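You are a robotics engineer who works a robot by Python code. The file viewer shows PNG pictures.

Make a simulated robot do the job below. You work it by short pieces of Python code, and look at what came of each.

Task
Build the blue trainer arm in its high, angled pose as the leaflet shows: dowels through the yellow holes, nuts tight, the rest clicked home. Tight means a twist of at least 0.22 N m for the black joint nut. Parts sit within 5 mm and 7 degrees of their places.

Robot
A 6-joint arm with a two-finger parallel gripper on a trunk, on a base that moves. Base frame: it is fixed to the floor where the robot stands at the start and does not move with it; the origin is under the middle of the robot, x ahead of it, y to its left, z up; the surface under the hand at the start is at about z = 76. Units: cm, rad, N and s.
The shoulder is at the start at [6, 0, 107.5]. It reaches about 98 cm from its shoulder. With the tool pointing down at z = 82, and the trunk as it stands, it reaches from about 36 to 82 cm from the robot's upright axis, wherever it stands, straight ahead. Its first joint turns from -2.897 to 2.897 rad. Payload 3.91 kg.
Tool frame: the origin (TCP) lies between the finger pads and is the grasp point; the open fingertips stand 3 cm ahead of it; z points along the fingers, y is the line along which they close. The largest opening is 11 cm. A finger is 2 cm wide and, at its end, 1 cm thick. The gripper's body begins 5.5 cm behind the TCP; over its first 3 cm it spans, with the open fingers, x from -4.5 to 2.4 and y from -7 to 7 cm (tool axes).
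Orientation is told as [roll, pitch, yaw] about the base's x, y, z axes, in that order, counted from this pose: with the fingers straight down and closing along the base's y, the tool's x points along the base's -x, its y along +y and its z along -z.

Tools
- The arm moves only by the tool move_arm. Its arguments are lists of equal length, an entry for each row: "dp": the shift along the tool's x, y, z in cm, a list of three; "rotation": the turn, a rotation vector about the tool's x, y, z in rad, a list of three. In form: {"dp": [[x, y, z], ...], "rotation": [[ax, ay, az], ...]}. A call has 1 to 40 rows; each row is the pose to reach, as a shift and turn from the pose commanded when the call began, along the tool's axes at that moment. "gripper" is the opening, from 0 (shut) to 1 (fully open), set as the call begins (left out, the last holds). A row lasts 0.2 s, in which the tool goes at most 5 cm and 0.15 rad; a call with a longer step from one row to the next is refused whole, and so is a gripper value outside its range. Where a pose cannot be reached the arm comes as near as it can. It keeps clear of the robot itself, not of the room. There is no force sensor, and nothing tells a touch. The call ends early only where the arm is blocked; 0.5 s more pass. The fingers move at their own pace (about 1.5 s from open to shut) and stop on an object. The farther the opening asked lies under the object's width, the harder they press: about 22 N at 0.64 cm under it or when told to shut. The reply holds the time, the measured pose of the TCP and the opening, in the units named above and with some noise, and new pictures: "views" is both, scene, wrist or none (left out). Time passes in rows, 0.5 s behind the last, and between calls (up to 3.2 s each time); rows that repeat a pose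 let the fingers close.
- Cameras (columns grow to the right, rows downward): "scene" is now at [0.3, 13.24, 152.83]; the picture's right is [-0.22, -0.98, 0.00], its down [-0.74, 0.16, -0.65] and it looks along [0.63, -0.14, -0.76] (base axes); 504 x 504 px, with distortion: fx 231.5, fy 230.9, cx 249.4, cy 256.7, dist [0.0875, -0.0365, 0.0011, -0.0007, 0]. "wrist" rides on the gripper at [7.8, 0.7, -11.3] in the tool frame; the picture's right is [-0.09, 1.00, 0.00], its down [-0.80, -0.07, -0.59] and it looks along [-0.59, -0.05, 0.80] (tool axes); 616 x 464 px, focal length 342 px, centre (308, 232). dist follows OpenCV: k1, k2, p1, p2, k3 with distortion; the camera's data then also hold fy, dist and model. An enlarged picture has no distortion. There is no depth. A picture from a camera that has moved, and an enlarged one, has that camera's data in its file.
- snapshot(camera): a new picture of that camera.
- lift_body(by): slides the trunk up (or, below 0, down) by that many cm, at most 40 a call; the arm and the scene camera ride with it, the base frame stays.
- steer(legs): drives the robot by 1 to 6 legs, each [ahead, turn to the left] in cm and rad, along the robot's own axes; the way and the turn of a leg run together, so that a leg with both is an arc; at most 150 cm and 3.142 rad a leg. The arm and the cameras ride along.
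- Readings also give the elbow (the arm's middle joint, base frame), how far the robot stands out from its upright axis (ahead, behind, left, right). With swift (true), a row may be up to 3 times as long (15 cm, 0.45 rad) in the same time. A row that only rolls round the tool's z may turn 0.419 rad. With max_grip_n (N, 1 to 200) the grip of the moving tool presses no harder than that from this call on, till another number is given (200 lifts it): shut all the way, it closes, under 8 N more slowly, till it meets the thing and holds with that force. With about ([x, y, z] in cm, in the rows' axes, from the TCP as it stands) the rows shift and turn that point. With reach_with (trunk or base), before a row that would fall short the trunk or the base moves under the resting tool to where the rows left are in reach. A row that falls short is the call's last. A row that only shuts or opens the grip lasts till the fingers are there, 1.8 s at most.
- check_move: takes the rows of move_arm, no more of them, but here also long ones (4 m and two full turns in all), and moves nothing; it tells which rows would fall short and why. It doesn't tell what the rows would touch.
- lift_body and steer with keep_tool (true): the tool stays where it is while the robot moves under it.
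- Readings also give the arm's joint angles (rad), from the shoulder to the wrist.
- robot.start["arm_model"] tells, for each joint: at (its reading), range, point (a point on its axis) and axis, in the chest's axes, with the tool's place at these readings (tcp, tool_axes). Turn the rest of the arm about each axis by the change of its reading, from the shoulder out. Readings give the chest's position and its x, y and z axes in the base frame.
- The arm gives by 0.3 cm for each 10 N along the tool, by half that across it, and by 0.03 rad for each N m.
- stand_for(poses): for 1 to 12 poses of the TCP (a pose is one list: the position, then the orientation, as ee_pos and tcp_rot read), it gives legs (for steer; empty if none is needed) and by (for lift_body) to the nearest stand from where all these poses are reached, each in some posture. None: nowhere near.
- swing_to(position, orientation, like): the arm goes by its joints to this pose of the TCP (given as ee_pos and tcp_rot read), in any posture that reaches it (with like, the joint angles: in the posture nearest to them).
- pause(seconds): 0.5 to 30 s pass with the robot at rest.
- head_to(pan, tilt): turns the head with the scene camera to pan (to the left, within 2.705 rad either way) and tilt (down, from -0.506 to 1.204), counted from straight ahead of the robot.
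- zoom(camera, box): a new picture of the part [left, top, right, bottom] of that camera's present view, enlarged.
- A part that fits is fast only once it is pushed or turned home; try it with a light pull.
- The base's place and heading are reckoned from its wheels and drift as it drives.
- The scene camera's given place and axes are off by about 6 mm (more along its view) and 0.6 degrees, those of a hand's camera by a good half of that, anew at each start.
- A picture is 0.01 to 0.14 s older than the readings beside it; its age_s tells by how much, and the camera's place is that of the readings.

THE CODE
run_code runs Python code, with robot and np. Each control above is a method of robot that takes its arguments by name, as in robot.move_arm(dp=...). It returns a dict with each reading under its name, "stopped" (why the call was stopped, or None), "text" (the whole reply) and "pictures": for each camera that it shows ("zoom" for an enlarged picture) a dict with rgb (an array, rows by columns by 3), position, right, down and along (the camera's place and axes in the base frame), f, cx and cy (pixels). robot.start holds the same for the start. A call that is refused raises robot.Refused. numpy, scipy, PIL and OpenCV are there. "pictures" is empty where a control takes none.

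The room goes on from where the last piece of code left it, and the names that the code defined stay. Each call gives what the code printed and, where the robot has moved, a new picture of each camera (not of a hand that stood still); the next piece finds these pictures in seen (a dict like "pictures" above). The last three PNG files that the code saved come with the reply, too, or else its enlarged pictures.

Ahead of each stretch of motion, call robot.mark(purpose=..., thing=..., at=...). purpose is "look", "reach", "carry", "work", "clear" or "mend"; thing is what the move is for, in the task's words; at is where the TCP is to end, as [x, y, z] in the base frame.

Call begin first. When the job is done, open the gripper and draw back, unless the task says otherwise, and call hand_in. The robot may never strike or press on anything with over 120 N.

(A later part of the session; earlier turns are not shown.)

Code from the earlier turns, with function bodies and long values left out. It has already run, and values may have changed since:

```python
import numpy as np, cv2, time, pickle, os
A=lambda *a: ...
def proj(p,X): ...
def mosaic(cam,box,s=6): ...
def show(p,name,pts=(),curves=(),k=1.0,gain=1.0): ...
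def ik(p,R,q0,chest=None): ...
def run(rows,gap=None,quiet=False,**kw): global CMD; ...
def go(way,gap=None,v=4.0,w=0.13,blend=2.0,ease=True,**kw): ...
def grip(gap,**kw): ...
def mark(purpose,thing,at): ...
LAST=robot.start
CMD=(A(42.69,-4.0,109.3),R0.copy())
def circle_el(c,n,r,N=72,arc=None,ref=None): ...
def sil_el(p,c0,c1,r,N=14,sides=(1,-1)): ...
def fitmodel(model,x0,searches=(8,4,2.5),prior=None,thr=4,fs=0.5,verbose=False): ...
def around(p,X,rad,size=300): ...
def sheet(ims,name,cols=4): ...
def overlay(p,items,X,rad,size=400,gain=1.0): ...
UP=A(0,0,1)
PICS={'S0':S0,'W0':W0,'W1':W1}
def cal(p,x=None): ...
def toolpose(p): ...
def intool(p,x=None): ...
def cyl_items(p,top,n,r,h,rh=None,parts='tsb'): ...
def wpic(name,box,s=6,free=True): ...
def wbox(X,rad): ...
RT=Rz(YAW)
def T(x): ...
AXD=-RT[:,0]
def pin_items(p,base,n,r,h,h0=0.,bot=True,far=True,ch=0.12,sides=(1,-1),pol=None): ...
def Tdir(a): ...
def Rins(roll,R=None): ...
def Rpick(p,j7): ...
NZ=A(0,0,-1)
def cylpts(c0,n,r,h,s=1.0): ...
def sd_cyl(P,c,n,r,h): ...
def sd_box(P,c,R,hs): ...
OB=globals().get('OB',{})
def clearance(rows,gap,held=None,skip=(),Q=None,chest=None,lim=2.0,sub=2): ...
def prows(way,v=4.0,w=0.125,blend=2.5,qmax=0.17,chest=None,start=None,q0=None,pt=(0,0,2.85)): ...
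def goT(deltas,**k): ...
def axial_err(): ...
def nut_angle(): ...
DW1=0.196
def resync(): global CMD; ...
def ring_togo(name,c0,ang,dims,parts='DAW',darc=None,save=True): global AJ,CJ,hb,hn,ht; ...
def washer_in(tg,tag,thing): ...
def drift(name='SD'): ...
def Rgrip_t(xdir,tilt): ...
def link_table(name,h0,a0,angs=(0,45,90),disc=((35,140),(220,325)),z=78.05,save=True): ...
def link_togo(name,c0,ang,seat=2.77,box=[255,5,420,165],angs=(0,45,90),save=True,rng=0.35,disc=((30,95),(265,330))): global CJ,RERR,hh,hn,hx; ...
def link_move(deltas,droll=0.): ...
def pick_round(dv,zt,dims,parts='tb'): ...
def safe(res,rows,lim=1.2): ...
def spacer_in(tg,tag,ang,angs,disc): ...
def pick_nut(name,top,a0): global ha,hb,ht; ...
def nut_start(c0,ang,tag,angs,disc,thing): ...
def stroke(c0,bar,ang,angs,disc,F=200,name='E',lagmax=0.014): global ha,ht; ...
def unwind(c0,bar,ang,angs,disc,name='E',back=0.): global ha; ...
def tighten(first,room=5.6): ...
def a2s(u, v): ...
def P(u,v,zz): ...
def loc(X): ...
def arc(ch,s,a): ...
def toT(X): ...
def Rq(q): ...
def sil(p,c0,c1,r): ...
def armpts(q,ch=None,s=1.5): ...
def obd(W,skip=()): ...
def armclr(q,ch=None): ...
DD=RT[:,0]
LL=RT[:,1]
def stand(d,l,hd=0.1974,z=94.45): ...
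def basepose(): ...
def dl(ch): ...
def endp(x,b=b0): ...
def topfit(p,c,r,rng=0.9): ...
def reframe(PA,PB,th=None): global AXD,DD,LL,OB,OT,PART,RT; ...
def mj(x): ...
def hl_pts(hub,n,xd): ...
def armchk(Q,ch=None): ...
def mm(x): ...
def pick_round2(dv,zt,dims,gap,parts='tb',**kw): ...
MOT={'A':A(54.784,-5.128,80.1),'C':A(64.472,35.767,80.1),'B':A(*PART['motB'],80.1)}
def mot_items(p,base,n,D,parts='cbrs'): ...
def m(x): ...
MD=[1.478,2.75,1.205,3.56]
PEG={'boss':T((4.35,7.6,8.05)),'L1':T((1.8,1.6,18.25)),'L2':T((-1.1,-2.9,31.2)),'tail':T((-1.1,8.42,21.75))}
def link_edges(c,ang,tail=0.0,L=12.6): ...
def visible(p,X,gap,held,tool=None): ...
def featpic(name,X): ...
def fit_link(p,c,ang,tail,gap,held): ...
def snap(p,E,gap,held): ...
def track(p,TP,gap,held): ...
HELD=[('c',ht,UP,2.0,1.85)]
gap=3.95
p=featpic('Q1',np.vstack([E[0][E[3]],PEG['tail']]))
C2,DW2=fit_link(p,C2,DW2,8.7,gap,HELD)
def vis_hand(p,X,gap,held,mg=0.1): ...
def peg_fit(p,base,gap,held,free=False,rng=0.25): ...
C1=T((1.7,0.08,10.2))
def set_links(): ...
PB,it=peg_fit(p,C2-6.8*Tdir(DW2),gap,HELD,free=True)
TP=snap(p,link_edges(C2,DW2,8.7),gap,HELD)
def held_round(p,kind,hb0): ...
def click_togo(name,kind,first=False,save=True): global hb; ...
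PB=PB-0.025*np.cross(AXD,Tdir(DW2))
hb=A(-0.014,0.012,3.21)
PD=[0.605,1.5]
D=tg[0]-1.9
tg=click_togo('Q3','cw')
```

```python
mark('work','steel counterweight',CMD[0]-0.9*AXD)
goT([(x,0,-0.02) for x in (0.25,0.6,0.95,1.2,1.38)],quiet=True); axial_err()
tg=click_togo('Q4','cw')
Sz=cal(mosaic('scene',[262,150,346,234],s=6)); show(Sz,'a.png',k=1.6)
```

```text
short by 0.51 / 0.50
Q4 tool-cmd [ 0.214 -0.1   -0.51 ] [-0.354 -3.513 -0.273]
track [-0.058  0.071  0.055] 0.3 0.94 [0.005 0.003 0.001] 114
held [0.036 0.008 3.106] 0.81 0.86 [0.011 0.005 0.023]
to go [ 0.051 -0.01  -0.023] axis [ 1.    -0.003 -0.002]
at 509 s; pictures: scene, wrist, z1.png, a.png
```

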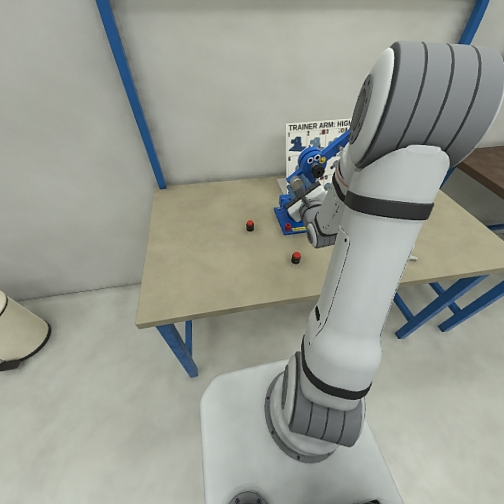

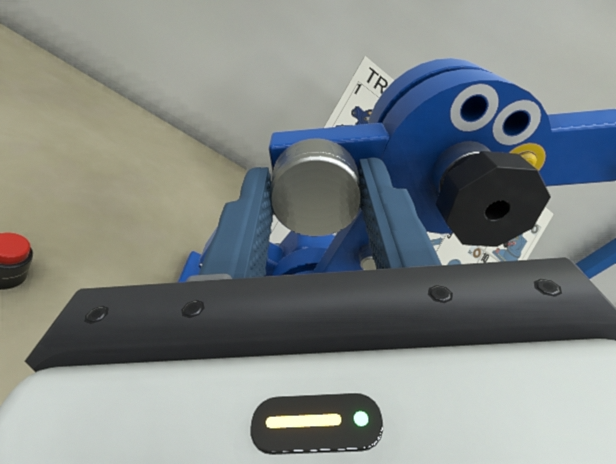

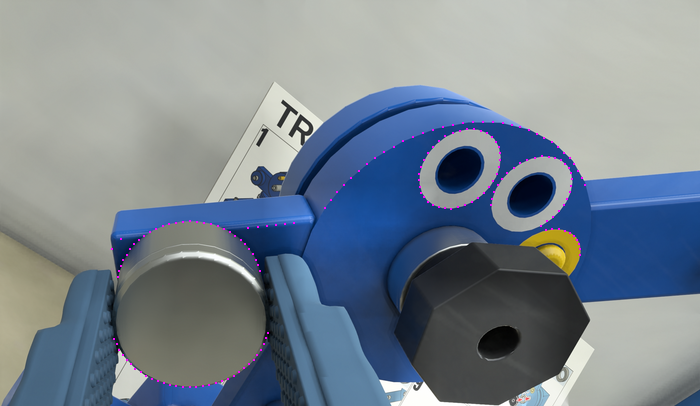

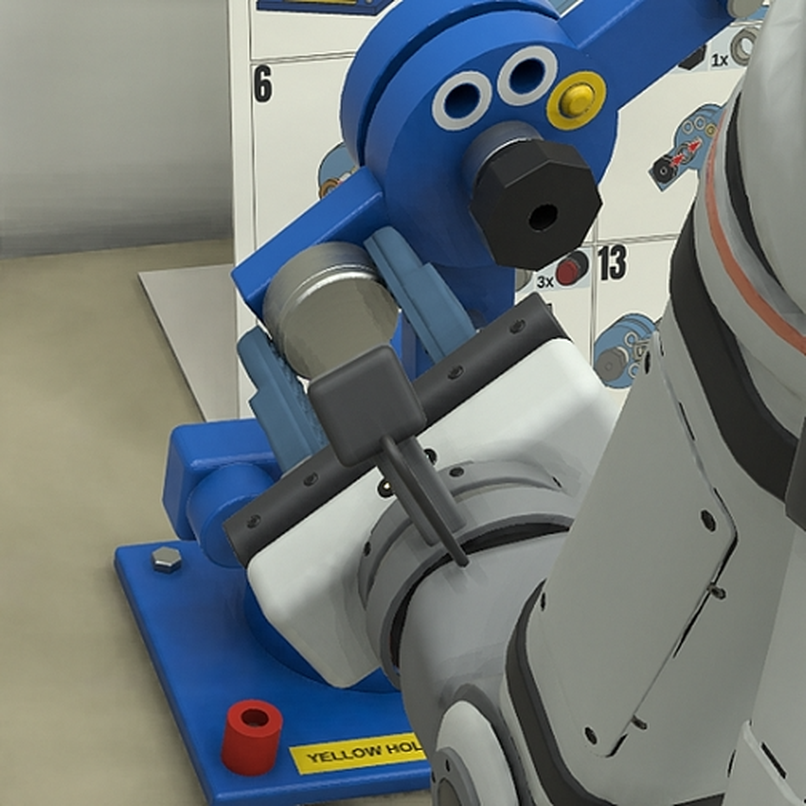

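```python
def pull_test(name,kind,F=2,back=0.45,pull=0.6):
    global hb
    goT([(-0.5*back,0,0),(-back,0,0),(-back,0,0)],gap=0.0,max_grip_n=F,quiet=True)
    goT([(-0.3*pull,0,0),(-0.7*pull,0,0),(-pull,0,0)],quiet=True); axial_err(); print('gap',LAST['finger_gap'])
    p=featpic(name,TP[0]); o,it=track(p,TP,LAST['finger_gap'],[(h[0],h[1]+pull/2*UP)+tuple(h[2:]) for h in HELD]); tp,tR=toolpose(p)
    seat=tR.T@(PB+o-tp); best=None
    for f in (0,0.5,1):
        h0=hb+f*(seat-hb); pt=intool(p)
        m=(lambda x:cyl_items(pt,h0+x+1.75*NZ,NZ,2.0,1.75,parts='fb')) if kind=='cw' else (lambda x:mot_items(pt,h0+x,NZ,MD,parts='cbr'))
        x,inf=fitmodel(m,[0,0,0],(10,5,3),prior=lambda x:[x[0]/0.02,x[1]/0.05]); sc_=inf['inl']*np.mean(np.concatenate([e[1] for e in inf['E']]))
        if best is None or sc_>best[0]: best=(sc_,h0+x,m(x))
    print('seat in tool',seat,'part in tool',best[1],'was',hb,'gap to seat %.2f'%(seat[2]-best[1][2]))
    show(p,'z1.png',curves=[i[1][0] for i in it]+[tp+i[1][0]@tR.T for i in best[2]],k=700/max(p['rgb'].shape[:2])); return seat[2]-best[1][2]
g=pull_test('Q5','cw')
```

```text
short by -0.35 / -0.22
gap 4.01
Q5 tool-cmd [ 0.111 -0.167  0.349] [ 1.564 -3.37  -0.37 ]
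track [ 0.014  0.059 -0.07 ] 0.35 0.96 [0.006 0.004 0.001] 115
seat in tool [0.012 0.003 3.42 ] part in tool [0.036 0.008 3.345] was [0.036 0.008 3.106] gap to seat 0.08
at 510 s; pictures: scene, wrist, z1.png
```

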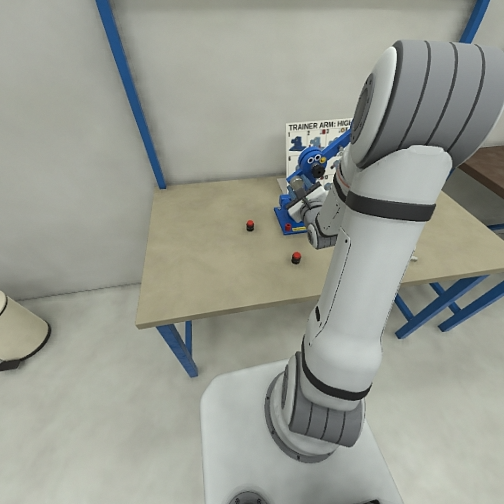

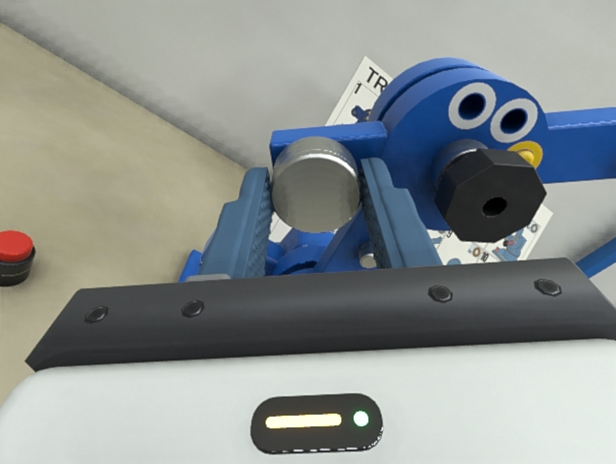

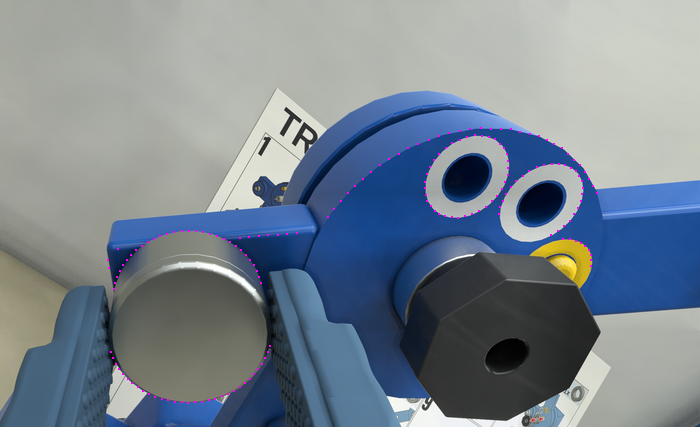

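```python
OB['oncw']=[('c',PB,AXD,2.0,1.9)]; PEG['tail']=PB.copy()
def mot_table(name,base):
    p=cal(wpic(name,wbox(np.array([base,base+3.6*UP]),2.2),free=False)); best=None
    for dx in (-0.3,0,0.3):
        for dy in (-0.3,0,0.3):
            m=lambda x:mot_items(p,base+A(x[0],x[1],0),UP,MD); x,inf=fitmodel(m,[dx,dy],(14,6,3))
            if best is None or inf['inl']>best[1]['inl']: best=(x,inf)
    x,inf=best; b=base+A(*x,0); print(name,b,inf['rms'],inf['inl']); overlay(p,m(x),b+1.8*UP,2.4,360).save('z1.png'); return b-toolpose(p)[0]
Hv=MOT['B']+A(0,0,8.0); RH=Rpick(Hv,2.2); qh,e=ik(Hv,RH,A(0.3,0.4,2.1,0,0.7,2.2)); print(qh,e)
st=CMD; qm=A(0.45,0.1,2.4,-0.3,-0.45,2.45)
way=[(CMD[0]+3.6*AXD,CMD[1],None,2.0),(T((-12,9,18)),Rq(qm),qm),(Hv+2.5*UP,RH,qh),(Hv,RH,qh,2.0)]
rows,Q=prows(way); res=clearance(rows[3:],5.4,lim=4); ac=armchk(Q)
print(np.array([toT(p+2.85*R[:,2]) for p,R in rows]).round(1).tolist()); print(Q[:,2])
```

```text
[0.317 0.359 2.089 0.    0.693 2.2  ] 5.6861036500776346e-11
rows 19 q end [0.317 0.359 2.089 0.    0.693 2.2  ] q4max 2.54 j6 -1.21..0.71 
clear: [(2.0, 'finger', 'motB', 15), (2.2, 'finger', 'stack2', 0), (3.1, 'finger', 'oncw', 0), (3.9, 'cam', 'oncw', 14), (3.9, 'finger', 'pegtail', 0)]
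arm (7.2, 'stack2', 18)
[[-2.6, 8.3, 21.5], [-3.7, 8.3, 21.4], [-5.2, 8.3, 21.2], [-6.4, 8.3, 20.6], [-7.2, 8.3, 19.6], [-8.0, 8.3, 18.6], [-8.9, 8.3, 17.5], [-9.7, 8.4, 16.3], [-10.5, 8.4, 15.0], [-11.2, 8.5, 13.7], [-11.9, 8.6, 12.5], [-12.5, 8.7, 11.3], [-13.2, 8.7, 10.1], [-13.8, 8.8, 9.0], [-14.4, 8.9, 7.9], [-14.9, 8.9, 6.7], [-15.2, 9.0, 5.4], [-15.2, 9.0, 4.4], [-15.2, 9.0, 3.9]]
[2.416 2.446 2.487 2.521 2.538 2.541 2.531 2.509 2.476 2.436 2.389 2.338 2.282 2.224 2.163 2.113 2.088 2.086 2.089]
at 510 s; pictures: none, as the robot has not moved
```

```python
if safe(res,rows):
    mark('clear','steel counterweight',CMD[0]+3.6*AXD); grip(5.3,max_grip_n=200,quiet=True)
    mark('reach','first motor',Hv); run(rows)
    dv=mot_table('W91',MOT['B']); print(dv)
```

```text
t 514.8 pos [48.73, 19.46, 84.31] err(tool) [ 0.106 -0.045 -0.26 ] rot [-0.006  0.    -0.001] gap 5.32 q [ 0.318  0.354  2.096 -0.005  0.686  2.204] 
W91 tool-cmd [ 0.175 -0.197 -0.265] [-7.094  0.05   0.521]
W91 [48.701 19.559 76.05 ] 0.67 0.61
[ 0.041 -0.052 -8.265]
at 515 s; pictures: scene, wrist, z1.png
```

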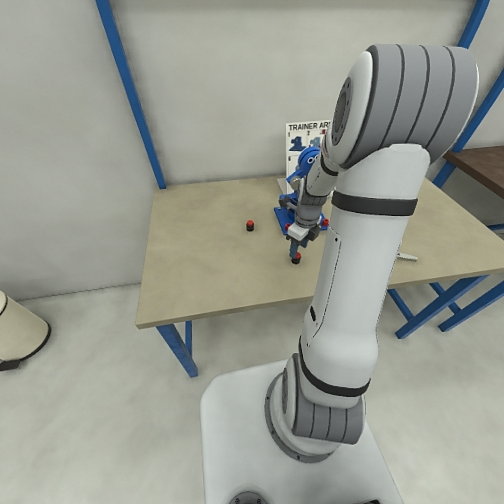

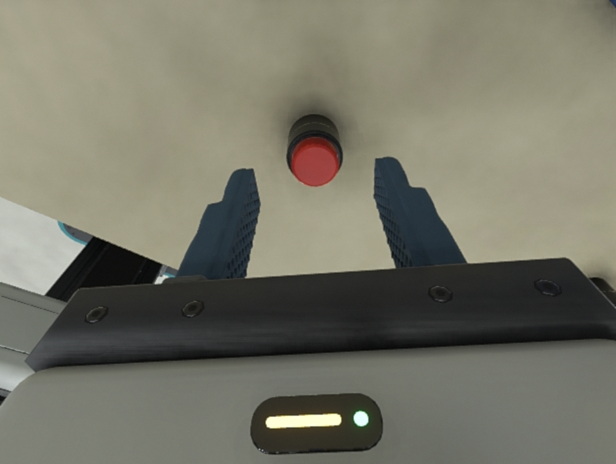

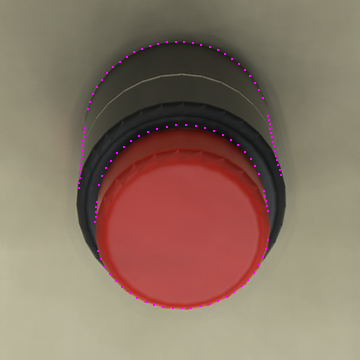

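```python
def pick_motor(dv,thing):
    global hb,HELD
    tgt=CMD[0]+dv+3.65*UP; mark('reach',thing,tgt)
    go([(tgt+1.2*UP,CMD[1],2.0),(tgt,CMD[1],1.2)],quiet=True); grip(0.0,max_grip_n=200)
    p=cal(wpic('H',wbox(np.array([CMD[0],CMD[0]-3.6*UP]),2.0),free=False)); pt=intool(p)
    m=lambda x:mot_items(pt,A(0,0,3.6)+x[:3],NZ,[x[3],x[4],x[5],x[6]],parts='cbrs')
    x,inf=fitmodel(m,[0,0,0]+MD,(14,6,3),prior=lambda x:[(x[3]-MD[0])/0.003,(x[5]-MD[2])/0.01,(x[4]-MD[1])/0.05,(x[6]-MD[3])/0.05]); hb=A(0,0,3.6)+x[:3]; print('held',hb,x[3:],inf['rms'],inf['inl'],inf['sd'])
    overlay(pt,m(x),hb+1.8*NZ,2.2,400).save('z1.png'); HELD=[('c',hb,NZ,1.5,2.8),('c',hb,NZ,1.22,3.6)]; return x
x=pick_motor(dv,'first motor')
```

```text
t 516.9 pos [48.9, 19.37, 79.58] err(tool) [ 0.162  0.078 -0.145] rot [ 0.002 -0.006 -0.   ] gap 2.87 q [ 0.316  0.454  2.108 -0.007  0.583  2.208] 
H tool-cmd [ 0.323 -0.048 -0.103] [-1.089 -7.485  1.064]
held [-0.023  0.006  3.257] [1.478 2.452 1.178 3.52 ] 0.62 0.69 [0.025 0.003 0.053 0.004 0.024 0.005 0.024]
at 517 s; pictures: scene, wrist, z1.png
```

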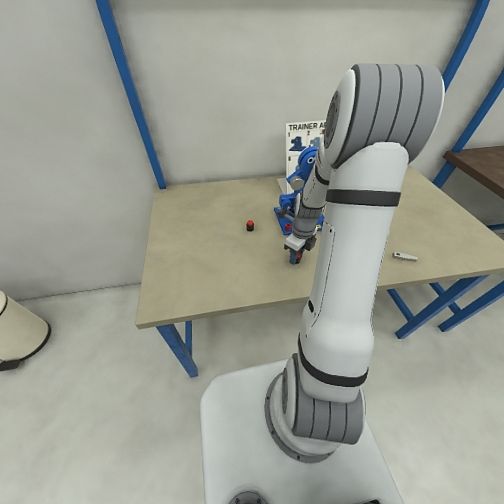

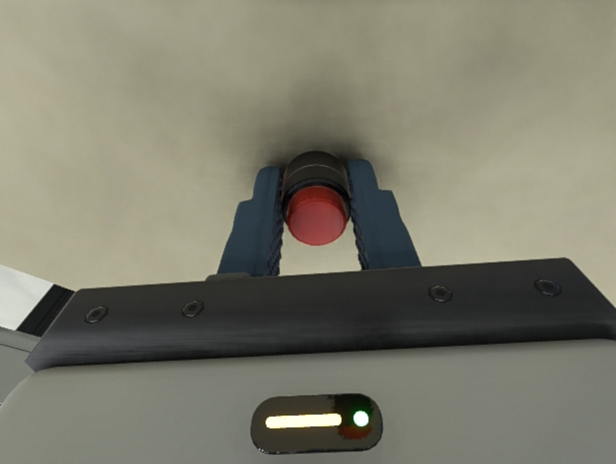

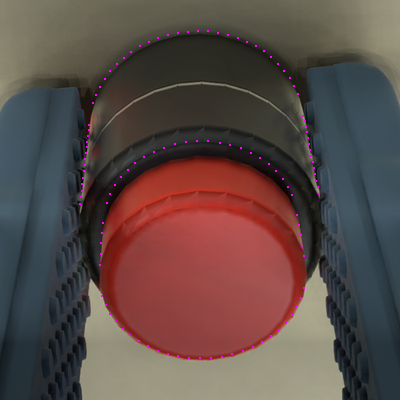

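```python
def mot_items(p,base,n,D,parts='cbrs'):
    r,h,rc,hc=D; ref=p['position']-base; it=[]
    if 'c' in parts: it.append((p,circle_el(base+hc*n,n,rc,N=60,arc=(105,255),ref=ref),A(-0.3,1,1)))
    if 'b' in parts: it.append((p,circle_el(base,n,r,N=72,arc=(-62,62),ref=ref),None))
    if 'r' in parts: it.append((p,circle_el(base+h*n,n,rc,N=60,arc=(-75,75),ref=ref),A(-1,0.5,0.5)))
    if 's' in parts: it+=[(p,e,A(-1,0.5,0.5)) for e in sil_el(p,base+h*n,base+hc*n,rc,N=8)]
    return it
pH=cal(PICS['H']); pt=intool(pH); zb=0.5*(LAST['ee_pos'][2]+toolpose(pH)[0][2])-76.05; print(zb)
pW=cal(PICS['W91']); 
m=lambda x:mot_items(pt,A(x[0],x[1],zb),NZ,x[4:8])+mot_items(pW,A(48.701+x[2],19.559+x[3],76.05),UP,x[4:8])
x,inf=fitmodel(m,[-0.12,0,0,0,1.478,2.75,1.19,3.56],(10,5,2.5)); print(x,inf['rms'],inf['inl'],inf['sd'])
sheet([overlay(pt,m(x),A(x[0],x[1],zb-1.8),2.2,500,gain=1.6),overlay(pW,m(x),A(48.7,19.56,77.8),2.2,500,gain=1.6)],'a.png')
```

```text
3.50894460616459
[-0.171  0.    -0.    -0.001  1.485  2.811  1.203  3.567] 0.63 0.93 [0.017 0.003 0.009 0.011 0.013 0.029 0.004 0.026]
at 517 s; pictures: a.png
```

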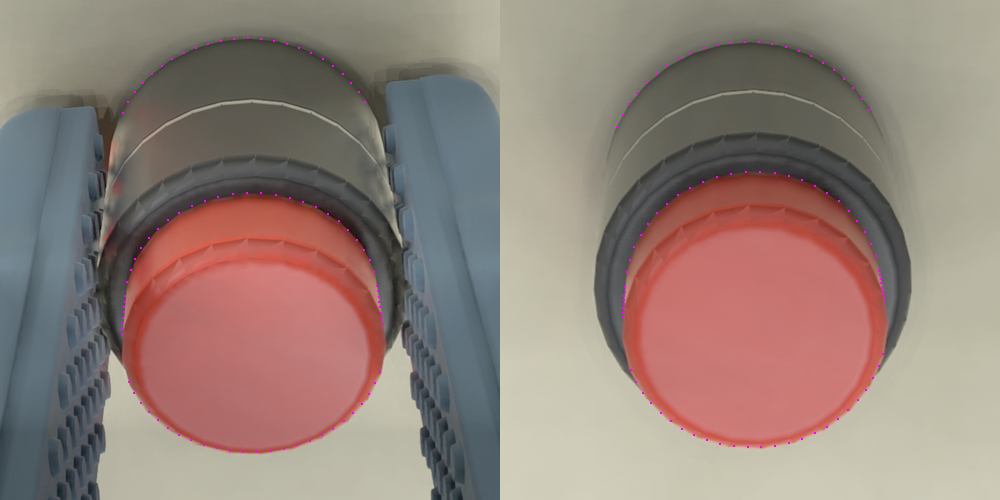

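```python
MD=[1.485,2.81,1.203,3.567]; hb=A(-0.17,0,3.51); HELD=[('c',hb,NZ,1.5,2.8),('c',hb,NZ,1.22,3.6)]; OB.pop('motB',None)
def pick_motor(dv,thing):
    global hb,HELD
    tgt=CMD[0]+dv+3.6*UP; mark('reach',thing,tgt)
    go([(tgt+1.2*UP,CMD[1],2.0),(tgt,CMD[1],1.2)],quiet=True); grip(0.0,max_grip_n=200)
    p=cal(wpic('H',wbox(np.array([CMD[0],CMD[0]-3.6*UP]),2.0),free=False)); pt=intool(p); zb=0.5*(LAST['ee_pos'][2]+toolpose(p)[0][2])-76.05
    m=lambda x:mot_items(pt,A(0,0,zb)+x,NZ,MD)
    x,inf=fitmodel(m,[0,0,0],(22,10,5,2.5),prior=lambda x:[x[2]/0.02]); hb=A(0,0,zb)+x; print('held',hb,'zb',zb,inf['rms'],inf['inl'])
    overlay(pt,m(x),hb+1.8*NZ,2.2,400,gain=1.5).save('z1.png'); HELD=[('c',hb,NZ,1.5,2.8),('c',hb,NZ,1.22,3.6)]
def held_round(p,kind,hb0):
    pt=intool(p); m=lambda x:mot_items(pt,hb0+x,NZ,MD,parts='crs')
    x,inf=fitmodel(m,[0,0,0],(14,6,3),prior=lambda x:[x[0]/0.004]); print('held',hb0+x,inf['rms'],inf['inl'],inf['sd']); return hb0+x,pt,m(x)
PEG['L1']=C1+8.1*Tdir(DW1); print(toT(PEG['L1']))
Ri=Rins(1.3); PLACE=PEG['L1']-Ri@hb; pre=PLACE+6.0*AXD
qe,e=ik(pre,Ri,A(0.6,0.45,2.35,-0.6,-1.3,2.0)); print(qe,e)
qm=A(0.5,0.2,2.3,-0.3,-0.4,2.1)
way=[(CMD[0]+4*UP,CMD[1],None,2.5),(T((-14.5,5,14)),Rq(qm),qm),(pre+2.5*AXD-0.5*UP,Ri,qe),(pre,Ri,qe,2.0)]
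rows,Q=prows(way); res=clearance(rows[2:],2.9,cylpts(hb,NZ,1.5,3.6),lim=4); ac=armchk(Q)
if safe(res,rows,lim=1.8) and ac>3 and Q[:,2].max()<2.56:
    mark('carry','first motor',PLACE); run(rows)
    gap=LAST['finger_gap']; E=link_edges(C1,DW1); p=featpic('R1',np.vstack([E[0][E[3]],PEG['L1']]))
    C1,a_=fit_link(p,C1,DW1,0,gap,HELD); print(toT(C1),a_)
    PB,it=peg_fit(p,C1+8.1*Tdir(a_),gap,HELD); print(toT(PB),(PB-C1)@Tdir(a_),(PB-C1)@np.cross(AXD,Tdir(a_)))
    TP=snap(p,link_edges(C1,a_),gap,HELD); show(p,'a.png',curves=[TP[0]]+[i[1][0] for i in it],k=0.7)
    tg=click_togo('R1','mot',first=True,save=False)
```

```text
[ 1.7    1.657 18.145]
[ 0.62   0.423  2.395 -0.611 -1.303  2.025] 2.434904764087842e-14
rows 20 q end [ 0.62   0.423  2.395 -0.611 -1.303  2.025] q4max 2.57 j6 -1.31..0.62 LIMIT [2]
clear: [(3.2, 'held', 'table', 0), (3.5, 'finger', 'stack2', 17), (3.9, 'finger', 'table', 0)]
arm (7.3, 'stack2', 1)
at 517 s; pictures: scene, wrist
```

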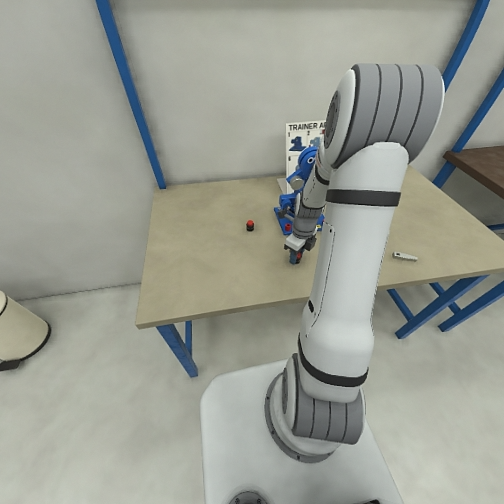

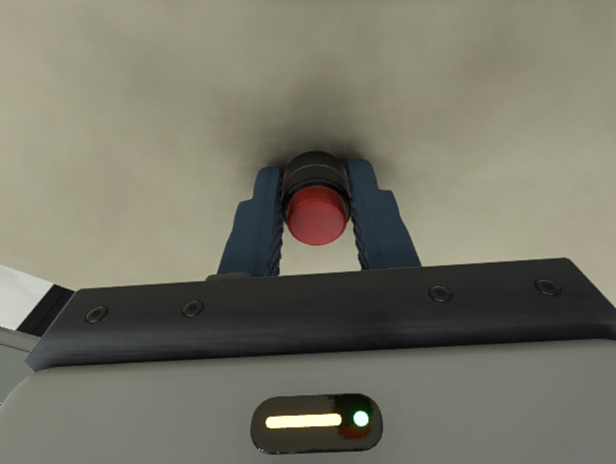

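```python
way=[(CMD[0]+4*UP,CMD[1],None,2.5),(T((-12,4,13.5)),Rq(qm),qm),(pre+1.8*AXD-0.5*UP,Ri,qe),(pre,Ri,qe,2.0)]
rows,Q=prows(way); res=clearance(rows[2:],2.9,cylpts(hb,NZ,1.5,3.6),lim=4); ac=armchk(Q)
def first_look(name,c,ang,tail,along):
    global PB,TP
    gap=LAST['finger_gap']; E=link_edges(c,ang,tail); p=featpic(name,np.vstack([E[0][E[3]],c+along*Tdir(ang)]))
    c,a_=fit_link(p,c,ang,tail,gap,HELD); print(toT(c),a_)
    PB,it=peg_fit(p,c+along*Tdir(a_),gap,HELD); print(toT(PB),(PB-c)@Tdir(a_),(PB-c)@np.cross(AXD,Tdir(a_)))
    TP=snap(p,link_edges(c,a_,tail),gap,HELD); show(p,'a.png',curves=[TP[0]]+[i[1][0] for i in it],k=0.7)
    return c,click_togo(name,'mot',first=True,save=False)
if safe(res,rows,lim=1.8) and ac>3 and Q[:,2].max()<2.55:
    mark('carry','first motor',PLACE); run(rows)
    C1,tg=first_look('R1',C1,DW1,0,8.1)
```

```text
rows 19 q end [ 0.62   0.423  2.395 -0.611 -1.303  2.025] q4max 2.51 j6 -1.31..0.62 
clear: [(3.4, 'held', 'table', 0), (3.5, 'finger', 'stack2', 16), (4.0, 'finger', 'table', 0)]
arm (7.3, 'stack2', 1)
t 521.2 pos [57.43, 13.95, 95.45] err(tool) [ 0.089 -0.064  0.056] rot [-0.001 -0.003  0.001] gap 2.87 q [ 0.618  0.426  2.396 -0.606 -1.306  2.021] 
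R1 tool-cmd [ 0.165 -0.035  0.019] [-0.776 -4.692  2.32 ]
link [-0.237 -0.101  0.005  0.001] 0.53 0.95 [0.029 0.008 0.016] 131
[ 1.463 -0.021 10.205] 0.19740741200013665
peg [ 0.012 -0.079  0.599  1.5  ] 0.29 0.93 [0.003 0.002]
[ 1.463  1.58  18.069] 8.024515740682848 0.027378723069985986
held [-0.138  0.006  3.459] 0.63 0.89 [0.011 0.003 0.017]
to go [ 5.795 -0.259 -0.098] axis [ 1.    -0.005 -0.001]
at 521 s; pictures: scene, wrist, a.png
```

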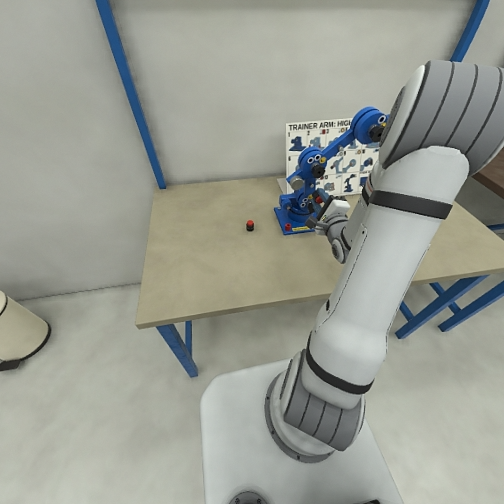

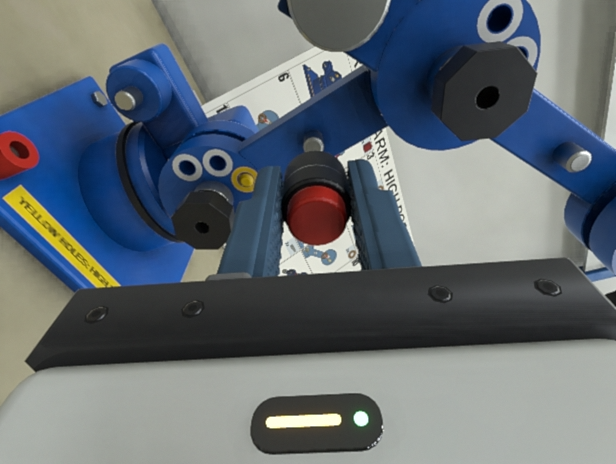

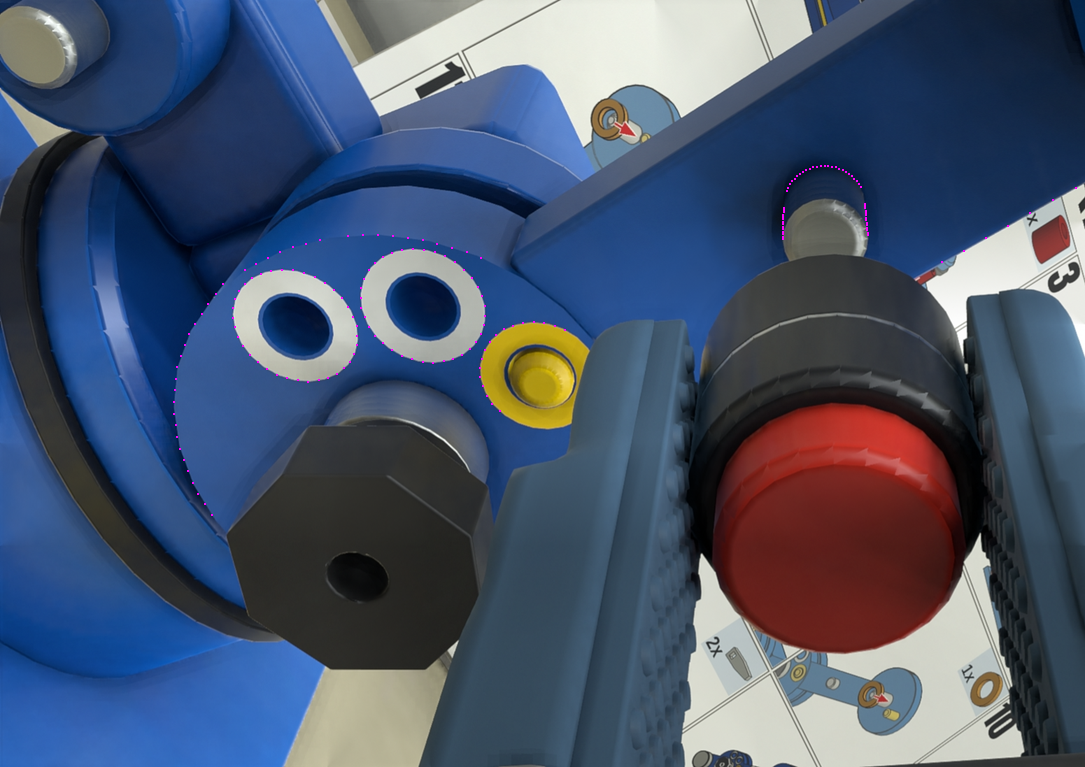

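```python
def enter(tg,tag,kind='mot'):
    D=tg[0]-1.9
    goT([(f*D,min(1,f/0.7)*tg[1],min(1,f/0.7)*tg[2]) for f in (0.1,0.35,0.65,0.88,1.0)],quiet=True)
    tg=click_togo(tag+'2',kind)
    if np.hypot(tg[1],tg[2])>0.3: print('too far off'); return tg
    D=tg[0]-0.9
    goT([(0.08,0.9*tg[1],0.9*tg[2])]+[(f*D,tg[1],tg[2]) for f in (0.35,0.72,1.0)],quiet=True); axial_err()
    return click_togo(tag+'3',kind)
tg=enter(tg,'R')
```

```text
R2 tool-cmd [ 0.293 -0.151  0.243] [-0.115 -5.302  1.777]
track [ 0.183  0.125 -0.106] 0.23 0.98 [0.007 0.003 0.005] 113
held [-0.139  0.003  3.461] 0.58 0.91 [0.004 0.003 0.008]
to go [ 1.857 -0.028 -0.024] axis [ 1.    -0.005 -0.001]
 short by 0.03 / -0.01
R3 tool-cmd [ 0.286 -0.104 -0.031] [-1.357 -2.315  0.887]
track [ 0.012  0.119 -0.05 ] 0.33 0.98 [0.009 0.003 0.006] 114
held [-0.139  0.003  3.463] 0.66 0.95 [0.005 0.003 0.009]
to go [1.001 0.005 0.006] axis [ 1.    -0.003  0.001]
at 524 s; pictures: scene, wrist, z1.png
```

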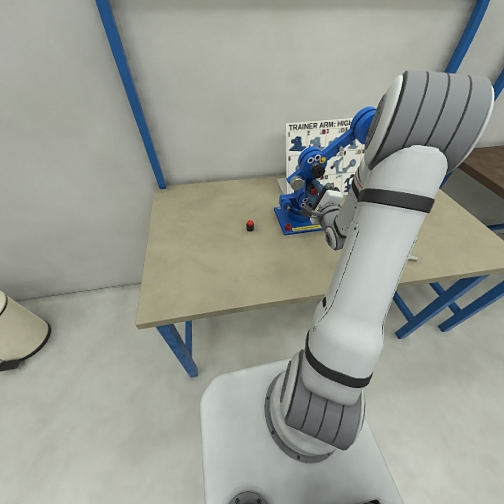

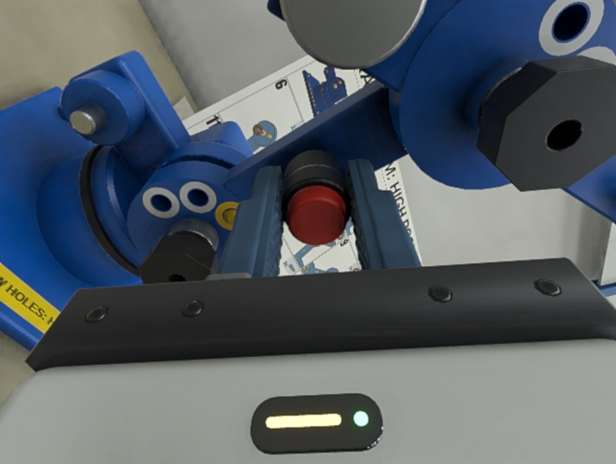

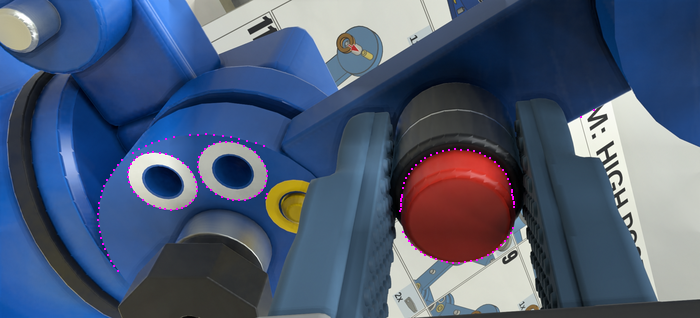

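```python
mark('work','first motor',CMD[0]-1.0*AXD)
goT([(x,0,0) for x in (0.2,0.55,0.85,1.0)],quiet=True); axial_err()
tg=click_togo('R4','mot')
```

```text
short by -0.06 / -0.05
R4 tool-cmd [0.344 0.067 0.056] [ 1.363 -4.845  1.292]
track [0.114 0.111 0.078] 0.29 1.0 [0.006 0.003 0.004] 112
held [-0.14   0.003  3.464] 0.58 0.89 [0.005 0.002 0.009]
to go [ 0.016 -0.007 -0.034] axis [ 1.    -0.004 -0.003]
at 525 s; pictures: scene, wrist, z1.png
```

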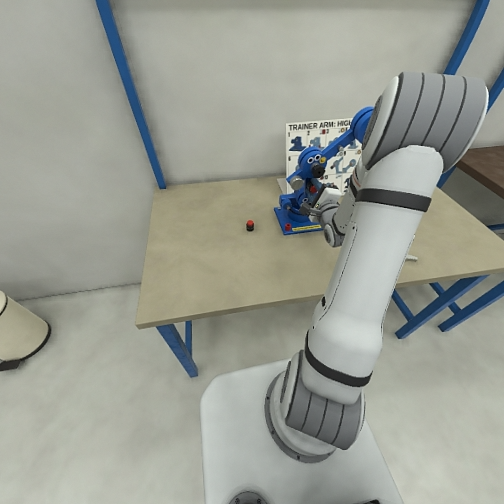

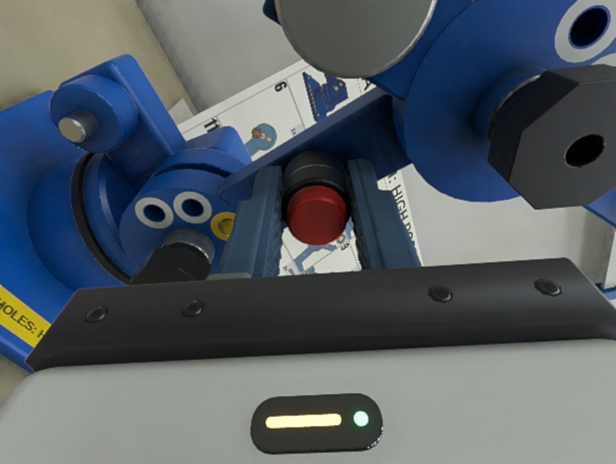

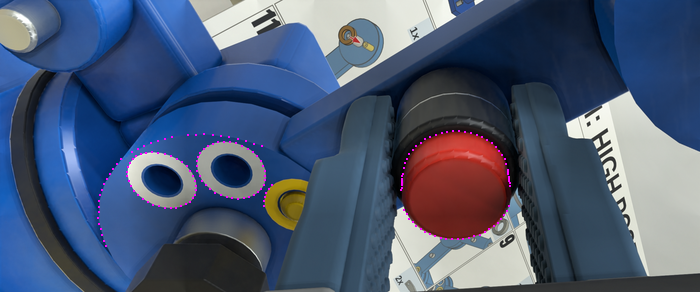

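```python
goT([(x,0,0) for x in (0.2,0.45,0.6)],quiet=True); axial_err()
tg=click_togo('R5','mot')
```

```text
short by 0.44 / 0.48
R5 tool-cmd [ 0.256  0.003 -0.444] [ 0.287 -6.317  3.014]
track [0.117 0.073 0.034] 0.27 1.0 [0.006 0.003 0.004] 112
held [-0.14  -0.     3.467] 0.64 0.88 [0.005 0.003 0.009]
to go [-0.084  0.029  0.009] axis [ 1.    -0.006 -0.002]
at 526 s; pictures: scene, wrist, z1.png
```

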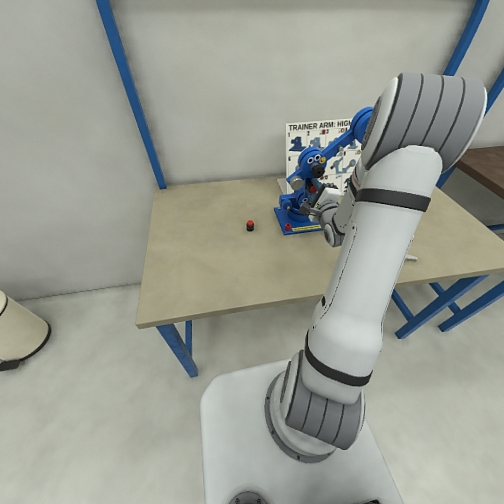

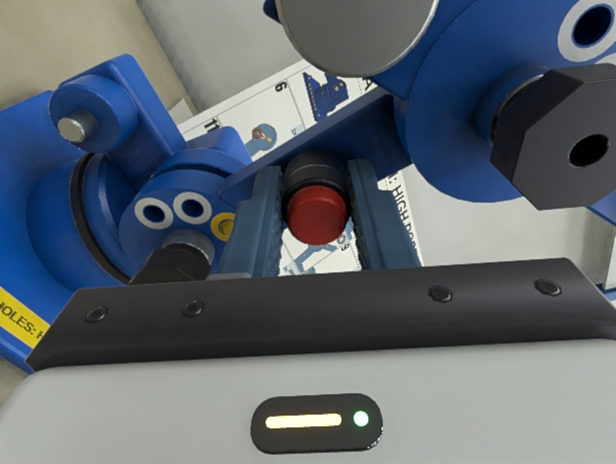

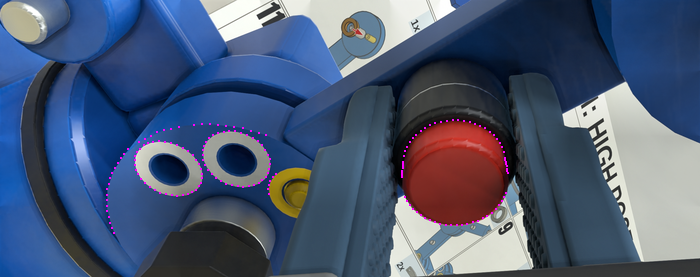

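```python
def pull_test(name,F=2,back=0.45,pull=0.6):
    goT([(-0.5*back,0,0),(-back,0,0),(-back,0,0)],gap=0.0,max_grip_n=F,quiet=True)
    goT([(-0.3*pull,0,0),(-0.7*pull,0,0),(-pull,0,0)],quiet=True); axial_err(); print('gap',LAST['finger_gap'])
    p=featpic(name,TP[0]); o,it=track(p,TP,LAST['finger_gap'],[(h[0],h[1]+pull/2*UP)+tuple(h[2:]) for h in HELD]); tp,tR=toolpose(p)
    seat=tR.T@(PB+o-tp); best=None; pt=intool(p)
    for f in (0,0.5,1):
        h0=hb+f*(seat[2]-hb[2])*UP; m=lambda x:mot_items(pt,h0+x,NZ,MD,parts='crs')
        x,inf=fitmodel(m,[0,0,0],(10,5,3),prior=lambda x:[x[0]/0.004,x[1]/0.05]); sc_=inf['inl']*np.mean(np.concatenate([e[1] for e in inf['E']]))
        if best is None or sc_>best[0]: best=(sc_,h0+x,m(x))
    print('seat in tool',seat,'part in tool',best[1],'was',hb,'gap to seat %.2f'%(seat[2]-best[1][2]))
    show(p,'z1.png',curves=[i[1][0] for i in it]+[tp+i[1][0]@tR.T for i in best[2]],k=700/max(p['rgb'].shape[:2])); return seat[2]-best[1][2]
g=pull_test('R6')
```

```text
short by -0.34 / -0.32
gap 2.97
R6 tool-cmd [0.027 0.053 0.341] [ 0.909 -1.475  1.751]
track [ 0.152 -0.044  0.047] 0.34 0.99 [0.008 0.003 0.005] 118
seat in tool [-0.008 -0.004  3.682] part in tool [-0.019  0.001  3.766] was [-0.14  -0.     3.467] gap to seat -0.08
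at 527 s; pictures: scene, wrist, z1.png
```

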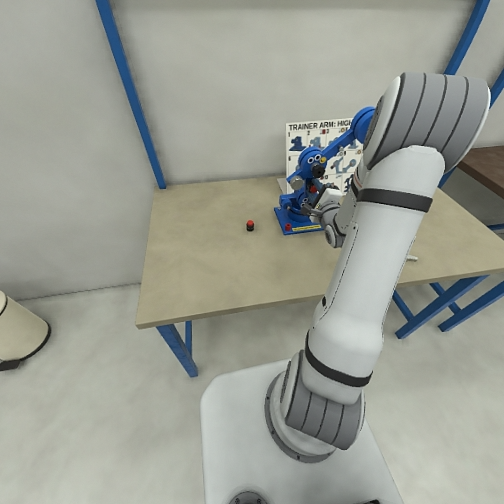

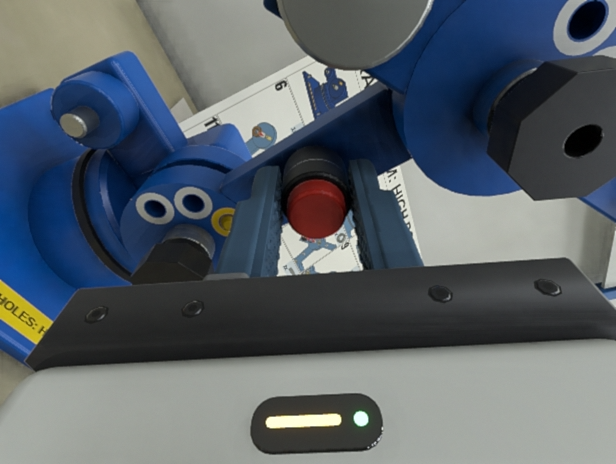

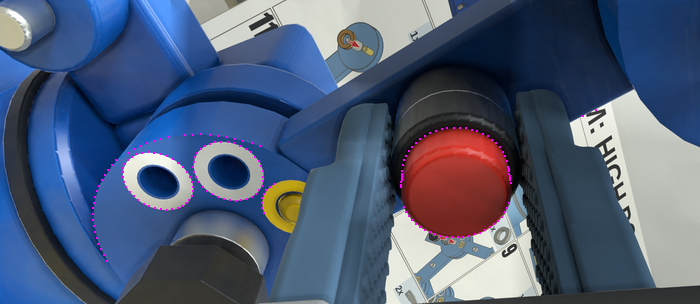

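```python
OB['onL1']=[('c',PB,AXD,1.5,3.6)]; PEG['L1']=PB.copy(); C1=C1+0.1*DD; set_links()
Hv=MOT['C']+A(0,0,8.0); RH=Rpick(Hv,2.3); qh,e=ik(Hv,RH,A(0.02,0.7,1.45,0,0.98,2.3)); print(qh,e,RH[:,0])
qm=A(0.3,0.3,2.2,-0.3,-0.35,2.15)
way=[(CMD[0]+5.2*AXD,CMD[1],None,2.0),(T((-8.5,13,14)),Rq(qm),qm),(Hv+3*UP+2*AXD,RH,qh),(Hv,RH,qh,2.0)]
rows,Q=prows(way); res=clearance(rows[3:],4.6,lim=4); ac=armchk(Q)
print(np.array([toT(p+2.85*R[:,2]) for p,R in rows]).round(1).tolist())
if safe(res,rows,lim=1.5) and ac>3 and Q[:,2].max()<2.55:
    mark('clear','first motor',CMD[0]+5.2*AXD); grip(4.4,max_grip_n=200,quiet=True)
    mark('reach','second motor',Hv); run(rows,gap=4.8)
    dv=mot_table('W92',MOT['C']); print(dv)
```

```text
[0.025 0.708 1.466 0.    0.967 2.3  ] 7.068773113093583e-11 [0.496 0.868 0.   ]
rows 21 q end [0.025 0.708 1.466 0.    0.967 2.3  ] q4max 2.47 j6 -1.27..0.97 
clear: [(1.8, 'finger', 'motC', 17), (1.8, 'finger', 'oncw', 3), (2.0, 'finger', 'onL1', 0), (2.1, 'body', 'oncw', 10), (2.4, 'body', 'L2', 11), (2.8, 'finger', 'stack2', 0), (3.1, 'finger', 'L2', 0), (3.4, 'finger', 'pegtail', 3), (3.6, 'body', 'pegtail', 10), (3.7, 'finger', 'stack1', 0), (3.8, 'wrist', 'oncw', 11), (4.0, 'wrist', 'L2', 12)]
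arm (7.0, 'L2', 20)
[[-0.0, 1.5, 18.1], [-1.1, 1.5, 18.1], [-2.9, 1.6, 18.0], [-4.2, 2.3, 17.7], [-5.0, 3.8, 16.9], [-5.3, 5.8, 15.9], [-5.6, 8.0, 14.8], [-5.8, 10.2, 13.7], [-5.8, 12.1, 12.7], [-5.3, 13.5, 11.9], [-4.4, 14.6, 11.2], [-3.5, 15.7, 10.6], [-2.6, 16.8, 10.0], [-1.6, 17.8, 9.3], [-0.7, 18.9, 8.7], [0.2, 19.9, 8.1], [1.1, 20.9, 7.4], [2.1, 21.6, 6.4], [3.1, 21.9, 5.2], [3.7, 21.9, 4.3], [3.9, 21.9, 3.9]]
t 532.8 pos [64.98, 35.91, 84.13] err(tool) [ 0.096  0.047 -0.08 ] rot [-0.001 -0.001  0.002] gap 4.78 q [0.026 0.712 1.459 0.    0.97  2.304] 
W92 tool-cmd [ 0.168  0.035 -0.018] [ 1.186 -2.242  4.656]
W92 [64.77  35.857 76.05 ] 0.68 0.68
[-0.235 -0.122 -8.018]
at 533 s; pictures: scene, wrist, z1.png
```

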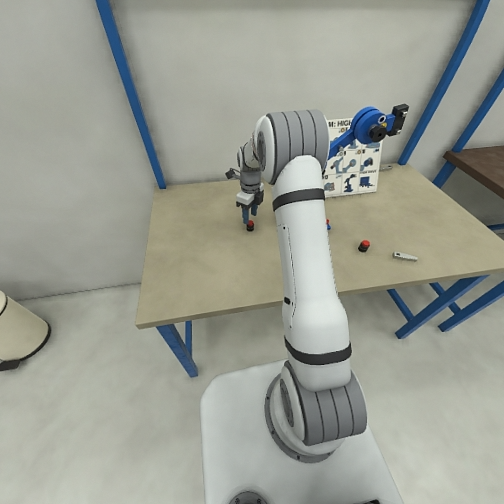

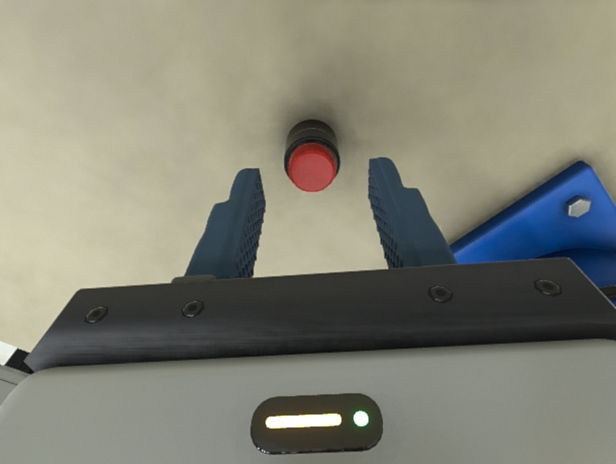

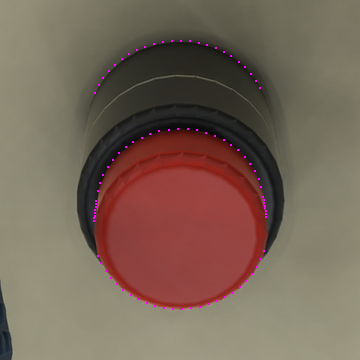

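```python
pick_motor(dv,'second motor'); OB.pop('motC',None)
PEG['boss']=T((4.2,7.5,8.0))
Ri=Rins(0.6); PLACE=PEG['boss']-Ri@hb; pre=PLACE+6.0*AXD
qe,e=ik(pre,Ri,A(0.42,0.73,2.33,-0.4,-1.5,2.55)); print(qe,e)
qm=A(0.2,0.4,2.2,-0.25,-0.45,2.4)
way=[(CMD[0]+4*UP+0.8*AXD,CMD[1],None,2.5),(T((-9,18,9)),Rq(qm),qm),(pre+4*AXD+2.0*LL,Ri,qe),(pre,Ri,qe,2.0)]
rows,Q=prows(way); res=clearance(rows[2:],2.9,cylpts(hb,NZ,1.5,3.6),lim=4); ac=armchk(Q)
print(np.array([toT(p+2.85*R[:,2]) for p,R in rows]).round(1).tolist()); print(safe(res,rows))
```

```text
t 535.0 pos [64.73, 35.85, 79.59] err(tool) [0.142 0.004 0.042] rot [-0.001 -0.     0.002] gap 2.91 q [0.026 0.766 1.496 0.    0.881 2.304] 
H tool-cmd [ 0.195 -0.068  0.018] [ 0.485 -1.677  4.81 ]
held [-0.028  0.002  3.587] zb 3.5517321821999275 0.7 0.89
[ 0.446  0.72   2.378 -0.412 -1.531  2.559] 3.2045596291481014e-10
rows 22 q end [ 0.446  0.72   2.378 -0.412 -1.531  2.559] q4max 2.55 j6 -1.58..0.90 LIMIT [2]
clear: [(3.3, 'body', 'table', 19), (3.3, 'finger', 'stack1', 19), (3.3, 'held', 'table', 0), (3.6, 'wrist', 'table', 17), (4.0, 'finger', 'table', 0)]
arm (5.2, 'table', 21)
[[3.6, 21.8, 0.0], [3.3, 21.8, 1.4], [2.7, 21.7, 2.9], [1.8, 21.4, 3.9], [0.8, 21.0, 4.3], [-0.2, 20.6, 4.7], [-1.2, 20.2, 5.2], [-2.2, 19.7, 5.6], [-3.2, 19.3, 6.0], [-4.2, 18.9, 6.4], [-5.2, 18.5, 6.8], [-6.0, 17.9, 7.2], [-6.5, 17.0, 7.4], [-6.6, 15.7, 7.6], [-6.6, 14.3, 7.7], [-6.6, 12.9, 7.8], [-6.6, 11.5, 7.9], [-6.2, 10.2, 8.0], [-5.3, 9.1, 8.0], [-4.0, 8.2, 8.0], [-2.9, 7.7, 8.0], [-2.5, 7.5, 8.0]]
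True
at 535 s; pictures: scene, wrist, z1.png
```

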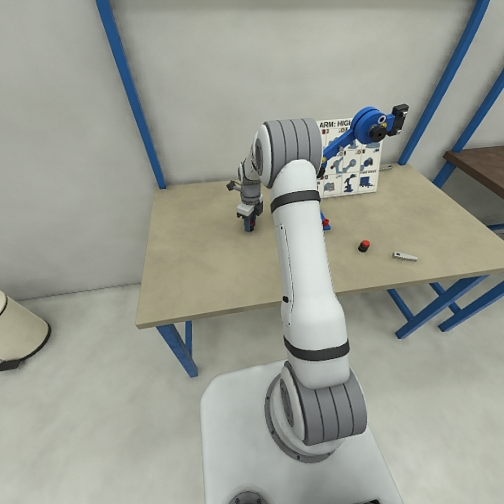

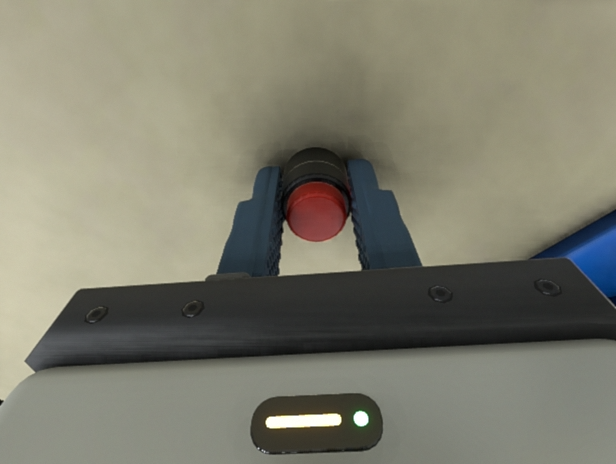

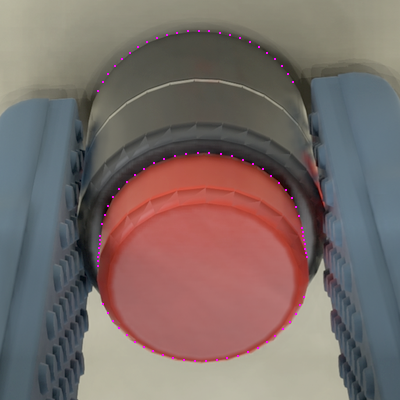

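```python
way=[(CMD[0]+4*UP+0.8*AXD,CMD[1],None,2.5),(T((-7.5,17.5,9.5)),Rq(qm),qm),(pre+2.0*AXD+2.0*LL,Ri,qe),(pre,Ri,qe,2.0)]
rows,Q=prows(way); res=clearance(rows[2:],2.9,cylpts(hb,NZ,1.5,3.6),lim=4); ac=armchk(Q)
if safe(res,rows,lim=1.8) and ac>3 and Q[:,2].max()<2.55:
    mark('carry','second motor',PLACE); run(rows)
    gap=LAST['finger_gap']; E=link_edges(C1,DW1); p=featpic('U1',np.vstack([E[0][E[3]],PEG['boss']+2*UP,PEG['boss']+2*LL]))
    C1b,a_=fit_link(p,C1,DW1,0,gap,HELD); print(toT(C1b),a_)
    pR=cal(PICS['R1']); C1r=T((1.463,-0.021,10.205))
    def m(x):
        b=RT@x[:3]; it=[]
        for pp,cc in ((p,C1b),(pR,C1r)):
            for i in pin_items(pp,cc+b,AXD,0.603,x[3],far=True)+[(pp,circle_el(cc+b,AXD,x[4],N=60))]:
                e=i[1]; uv=proj(pp,e[0]); v=(uv[:,0]>6)&(uv[:,1]>6)
                if pp is p: v&=VIS[len(it)] if len(it)<len(VIS) else True
                it.append((pp,(e[0][v],e[1][v],e[2][v])))
        return it
    x0=A(2.6,7.5,-2.2,1.5,1.75); VIS=[vis_hand(p,i[1][0],gap,HELD,0.2) for i in pin_items(p,C1b+RT@x0[:3],AXD,0.603,1.5,far=True)+[(p,circle_el(C1b+RT@x0[:3],AXD,1.75,N=60))]]
    sheet([show(around(pp,cc+RT@x0[:3],2.3,500),None,curves=[i[1][0] for i in m(x0) if i[0] is pp and len(i[1][0])]) for pp,cc in ((p,C1b),(pR,C1r))],'a.png')
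```

```text
rows 21 q end [ 0.446  0.72   2.378 -0.412 -1.531  2.559] q4max 2.50 j6 -1.55..0.90 
clear: [(3.3, 'body', 'table', 18), (3.3, 'finger', 'stack1', 18), (3.3, 'held', 'table', 0), (3.6, 'wrist', 'table', 17), (4.0, 'finger', 'table', 0)]
arm (5.2, 'table', 20)
t 539.6 pos [58.66, 19.92, 85.41] err(tool) [0.08  0.044 0.034] rot [ 0.001 -0.003  0.001] gap 2.9 q [ 0.442  0.716  2.379 -0.407 -1.525  2.56 ] 
U1 tool-cmd [ 0.094 -0.141  0.107] [ 0.941 -5.643  2.223]
link [-0.014  0.025 -0.145 -0.002] 0.63 0.96 [0.018 0.01  0.004] 138
[ 1.549  0.004 10.06 ] 0.19411179017710187
at 540 s; pictures: scene, wrist, a.png
```

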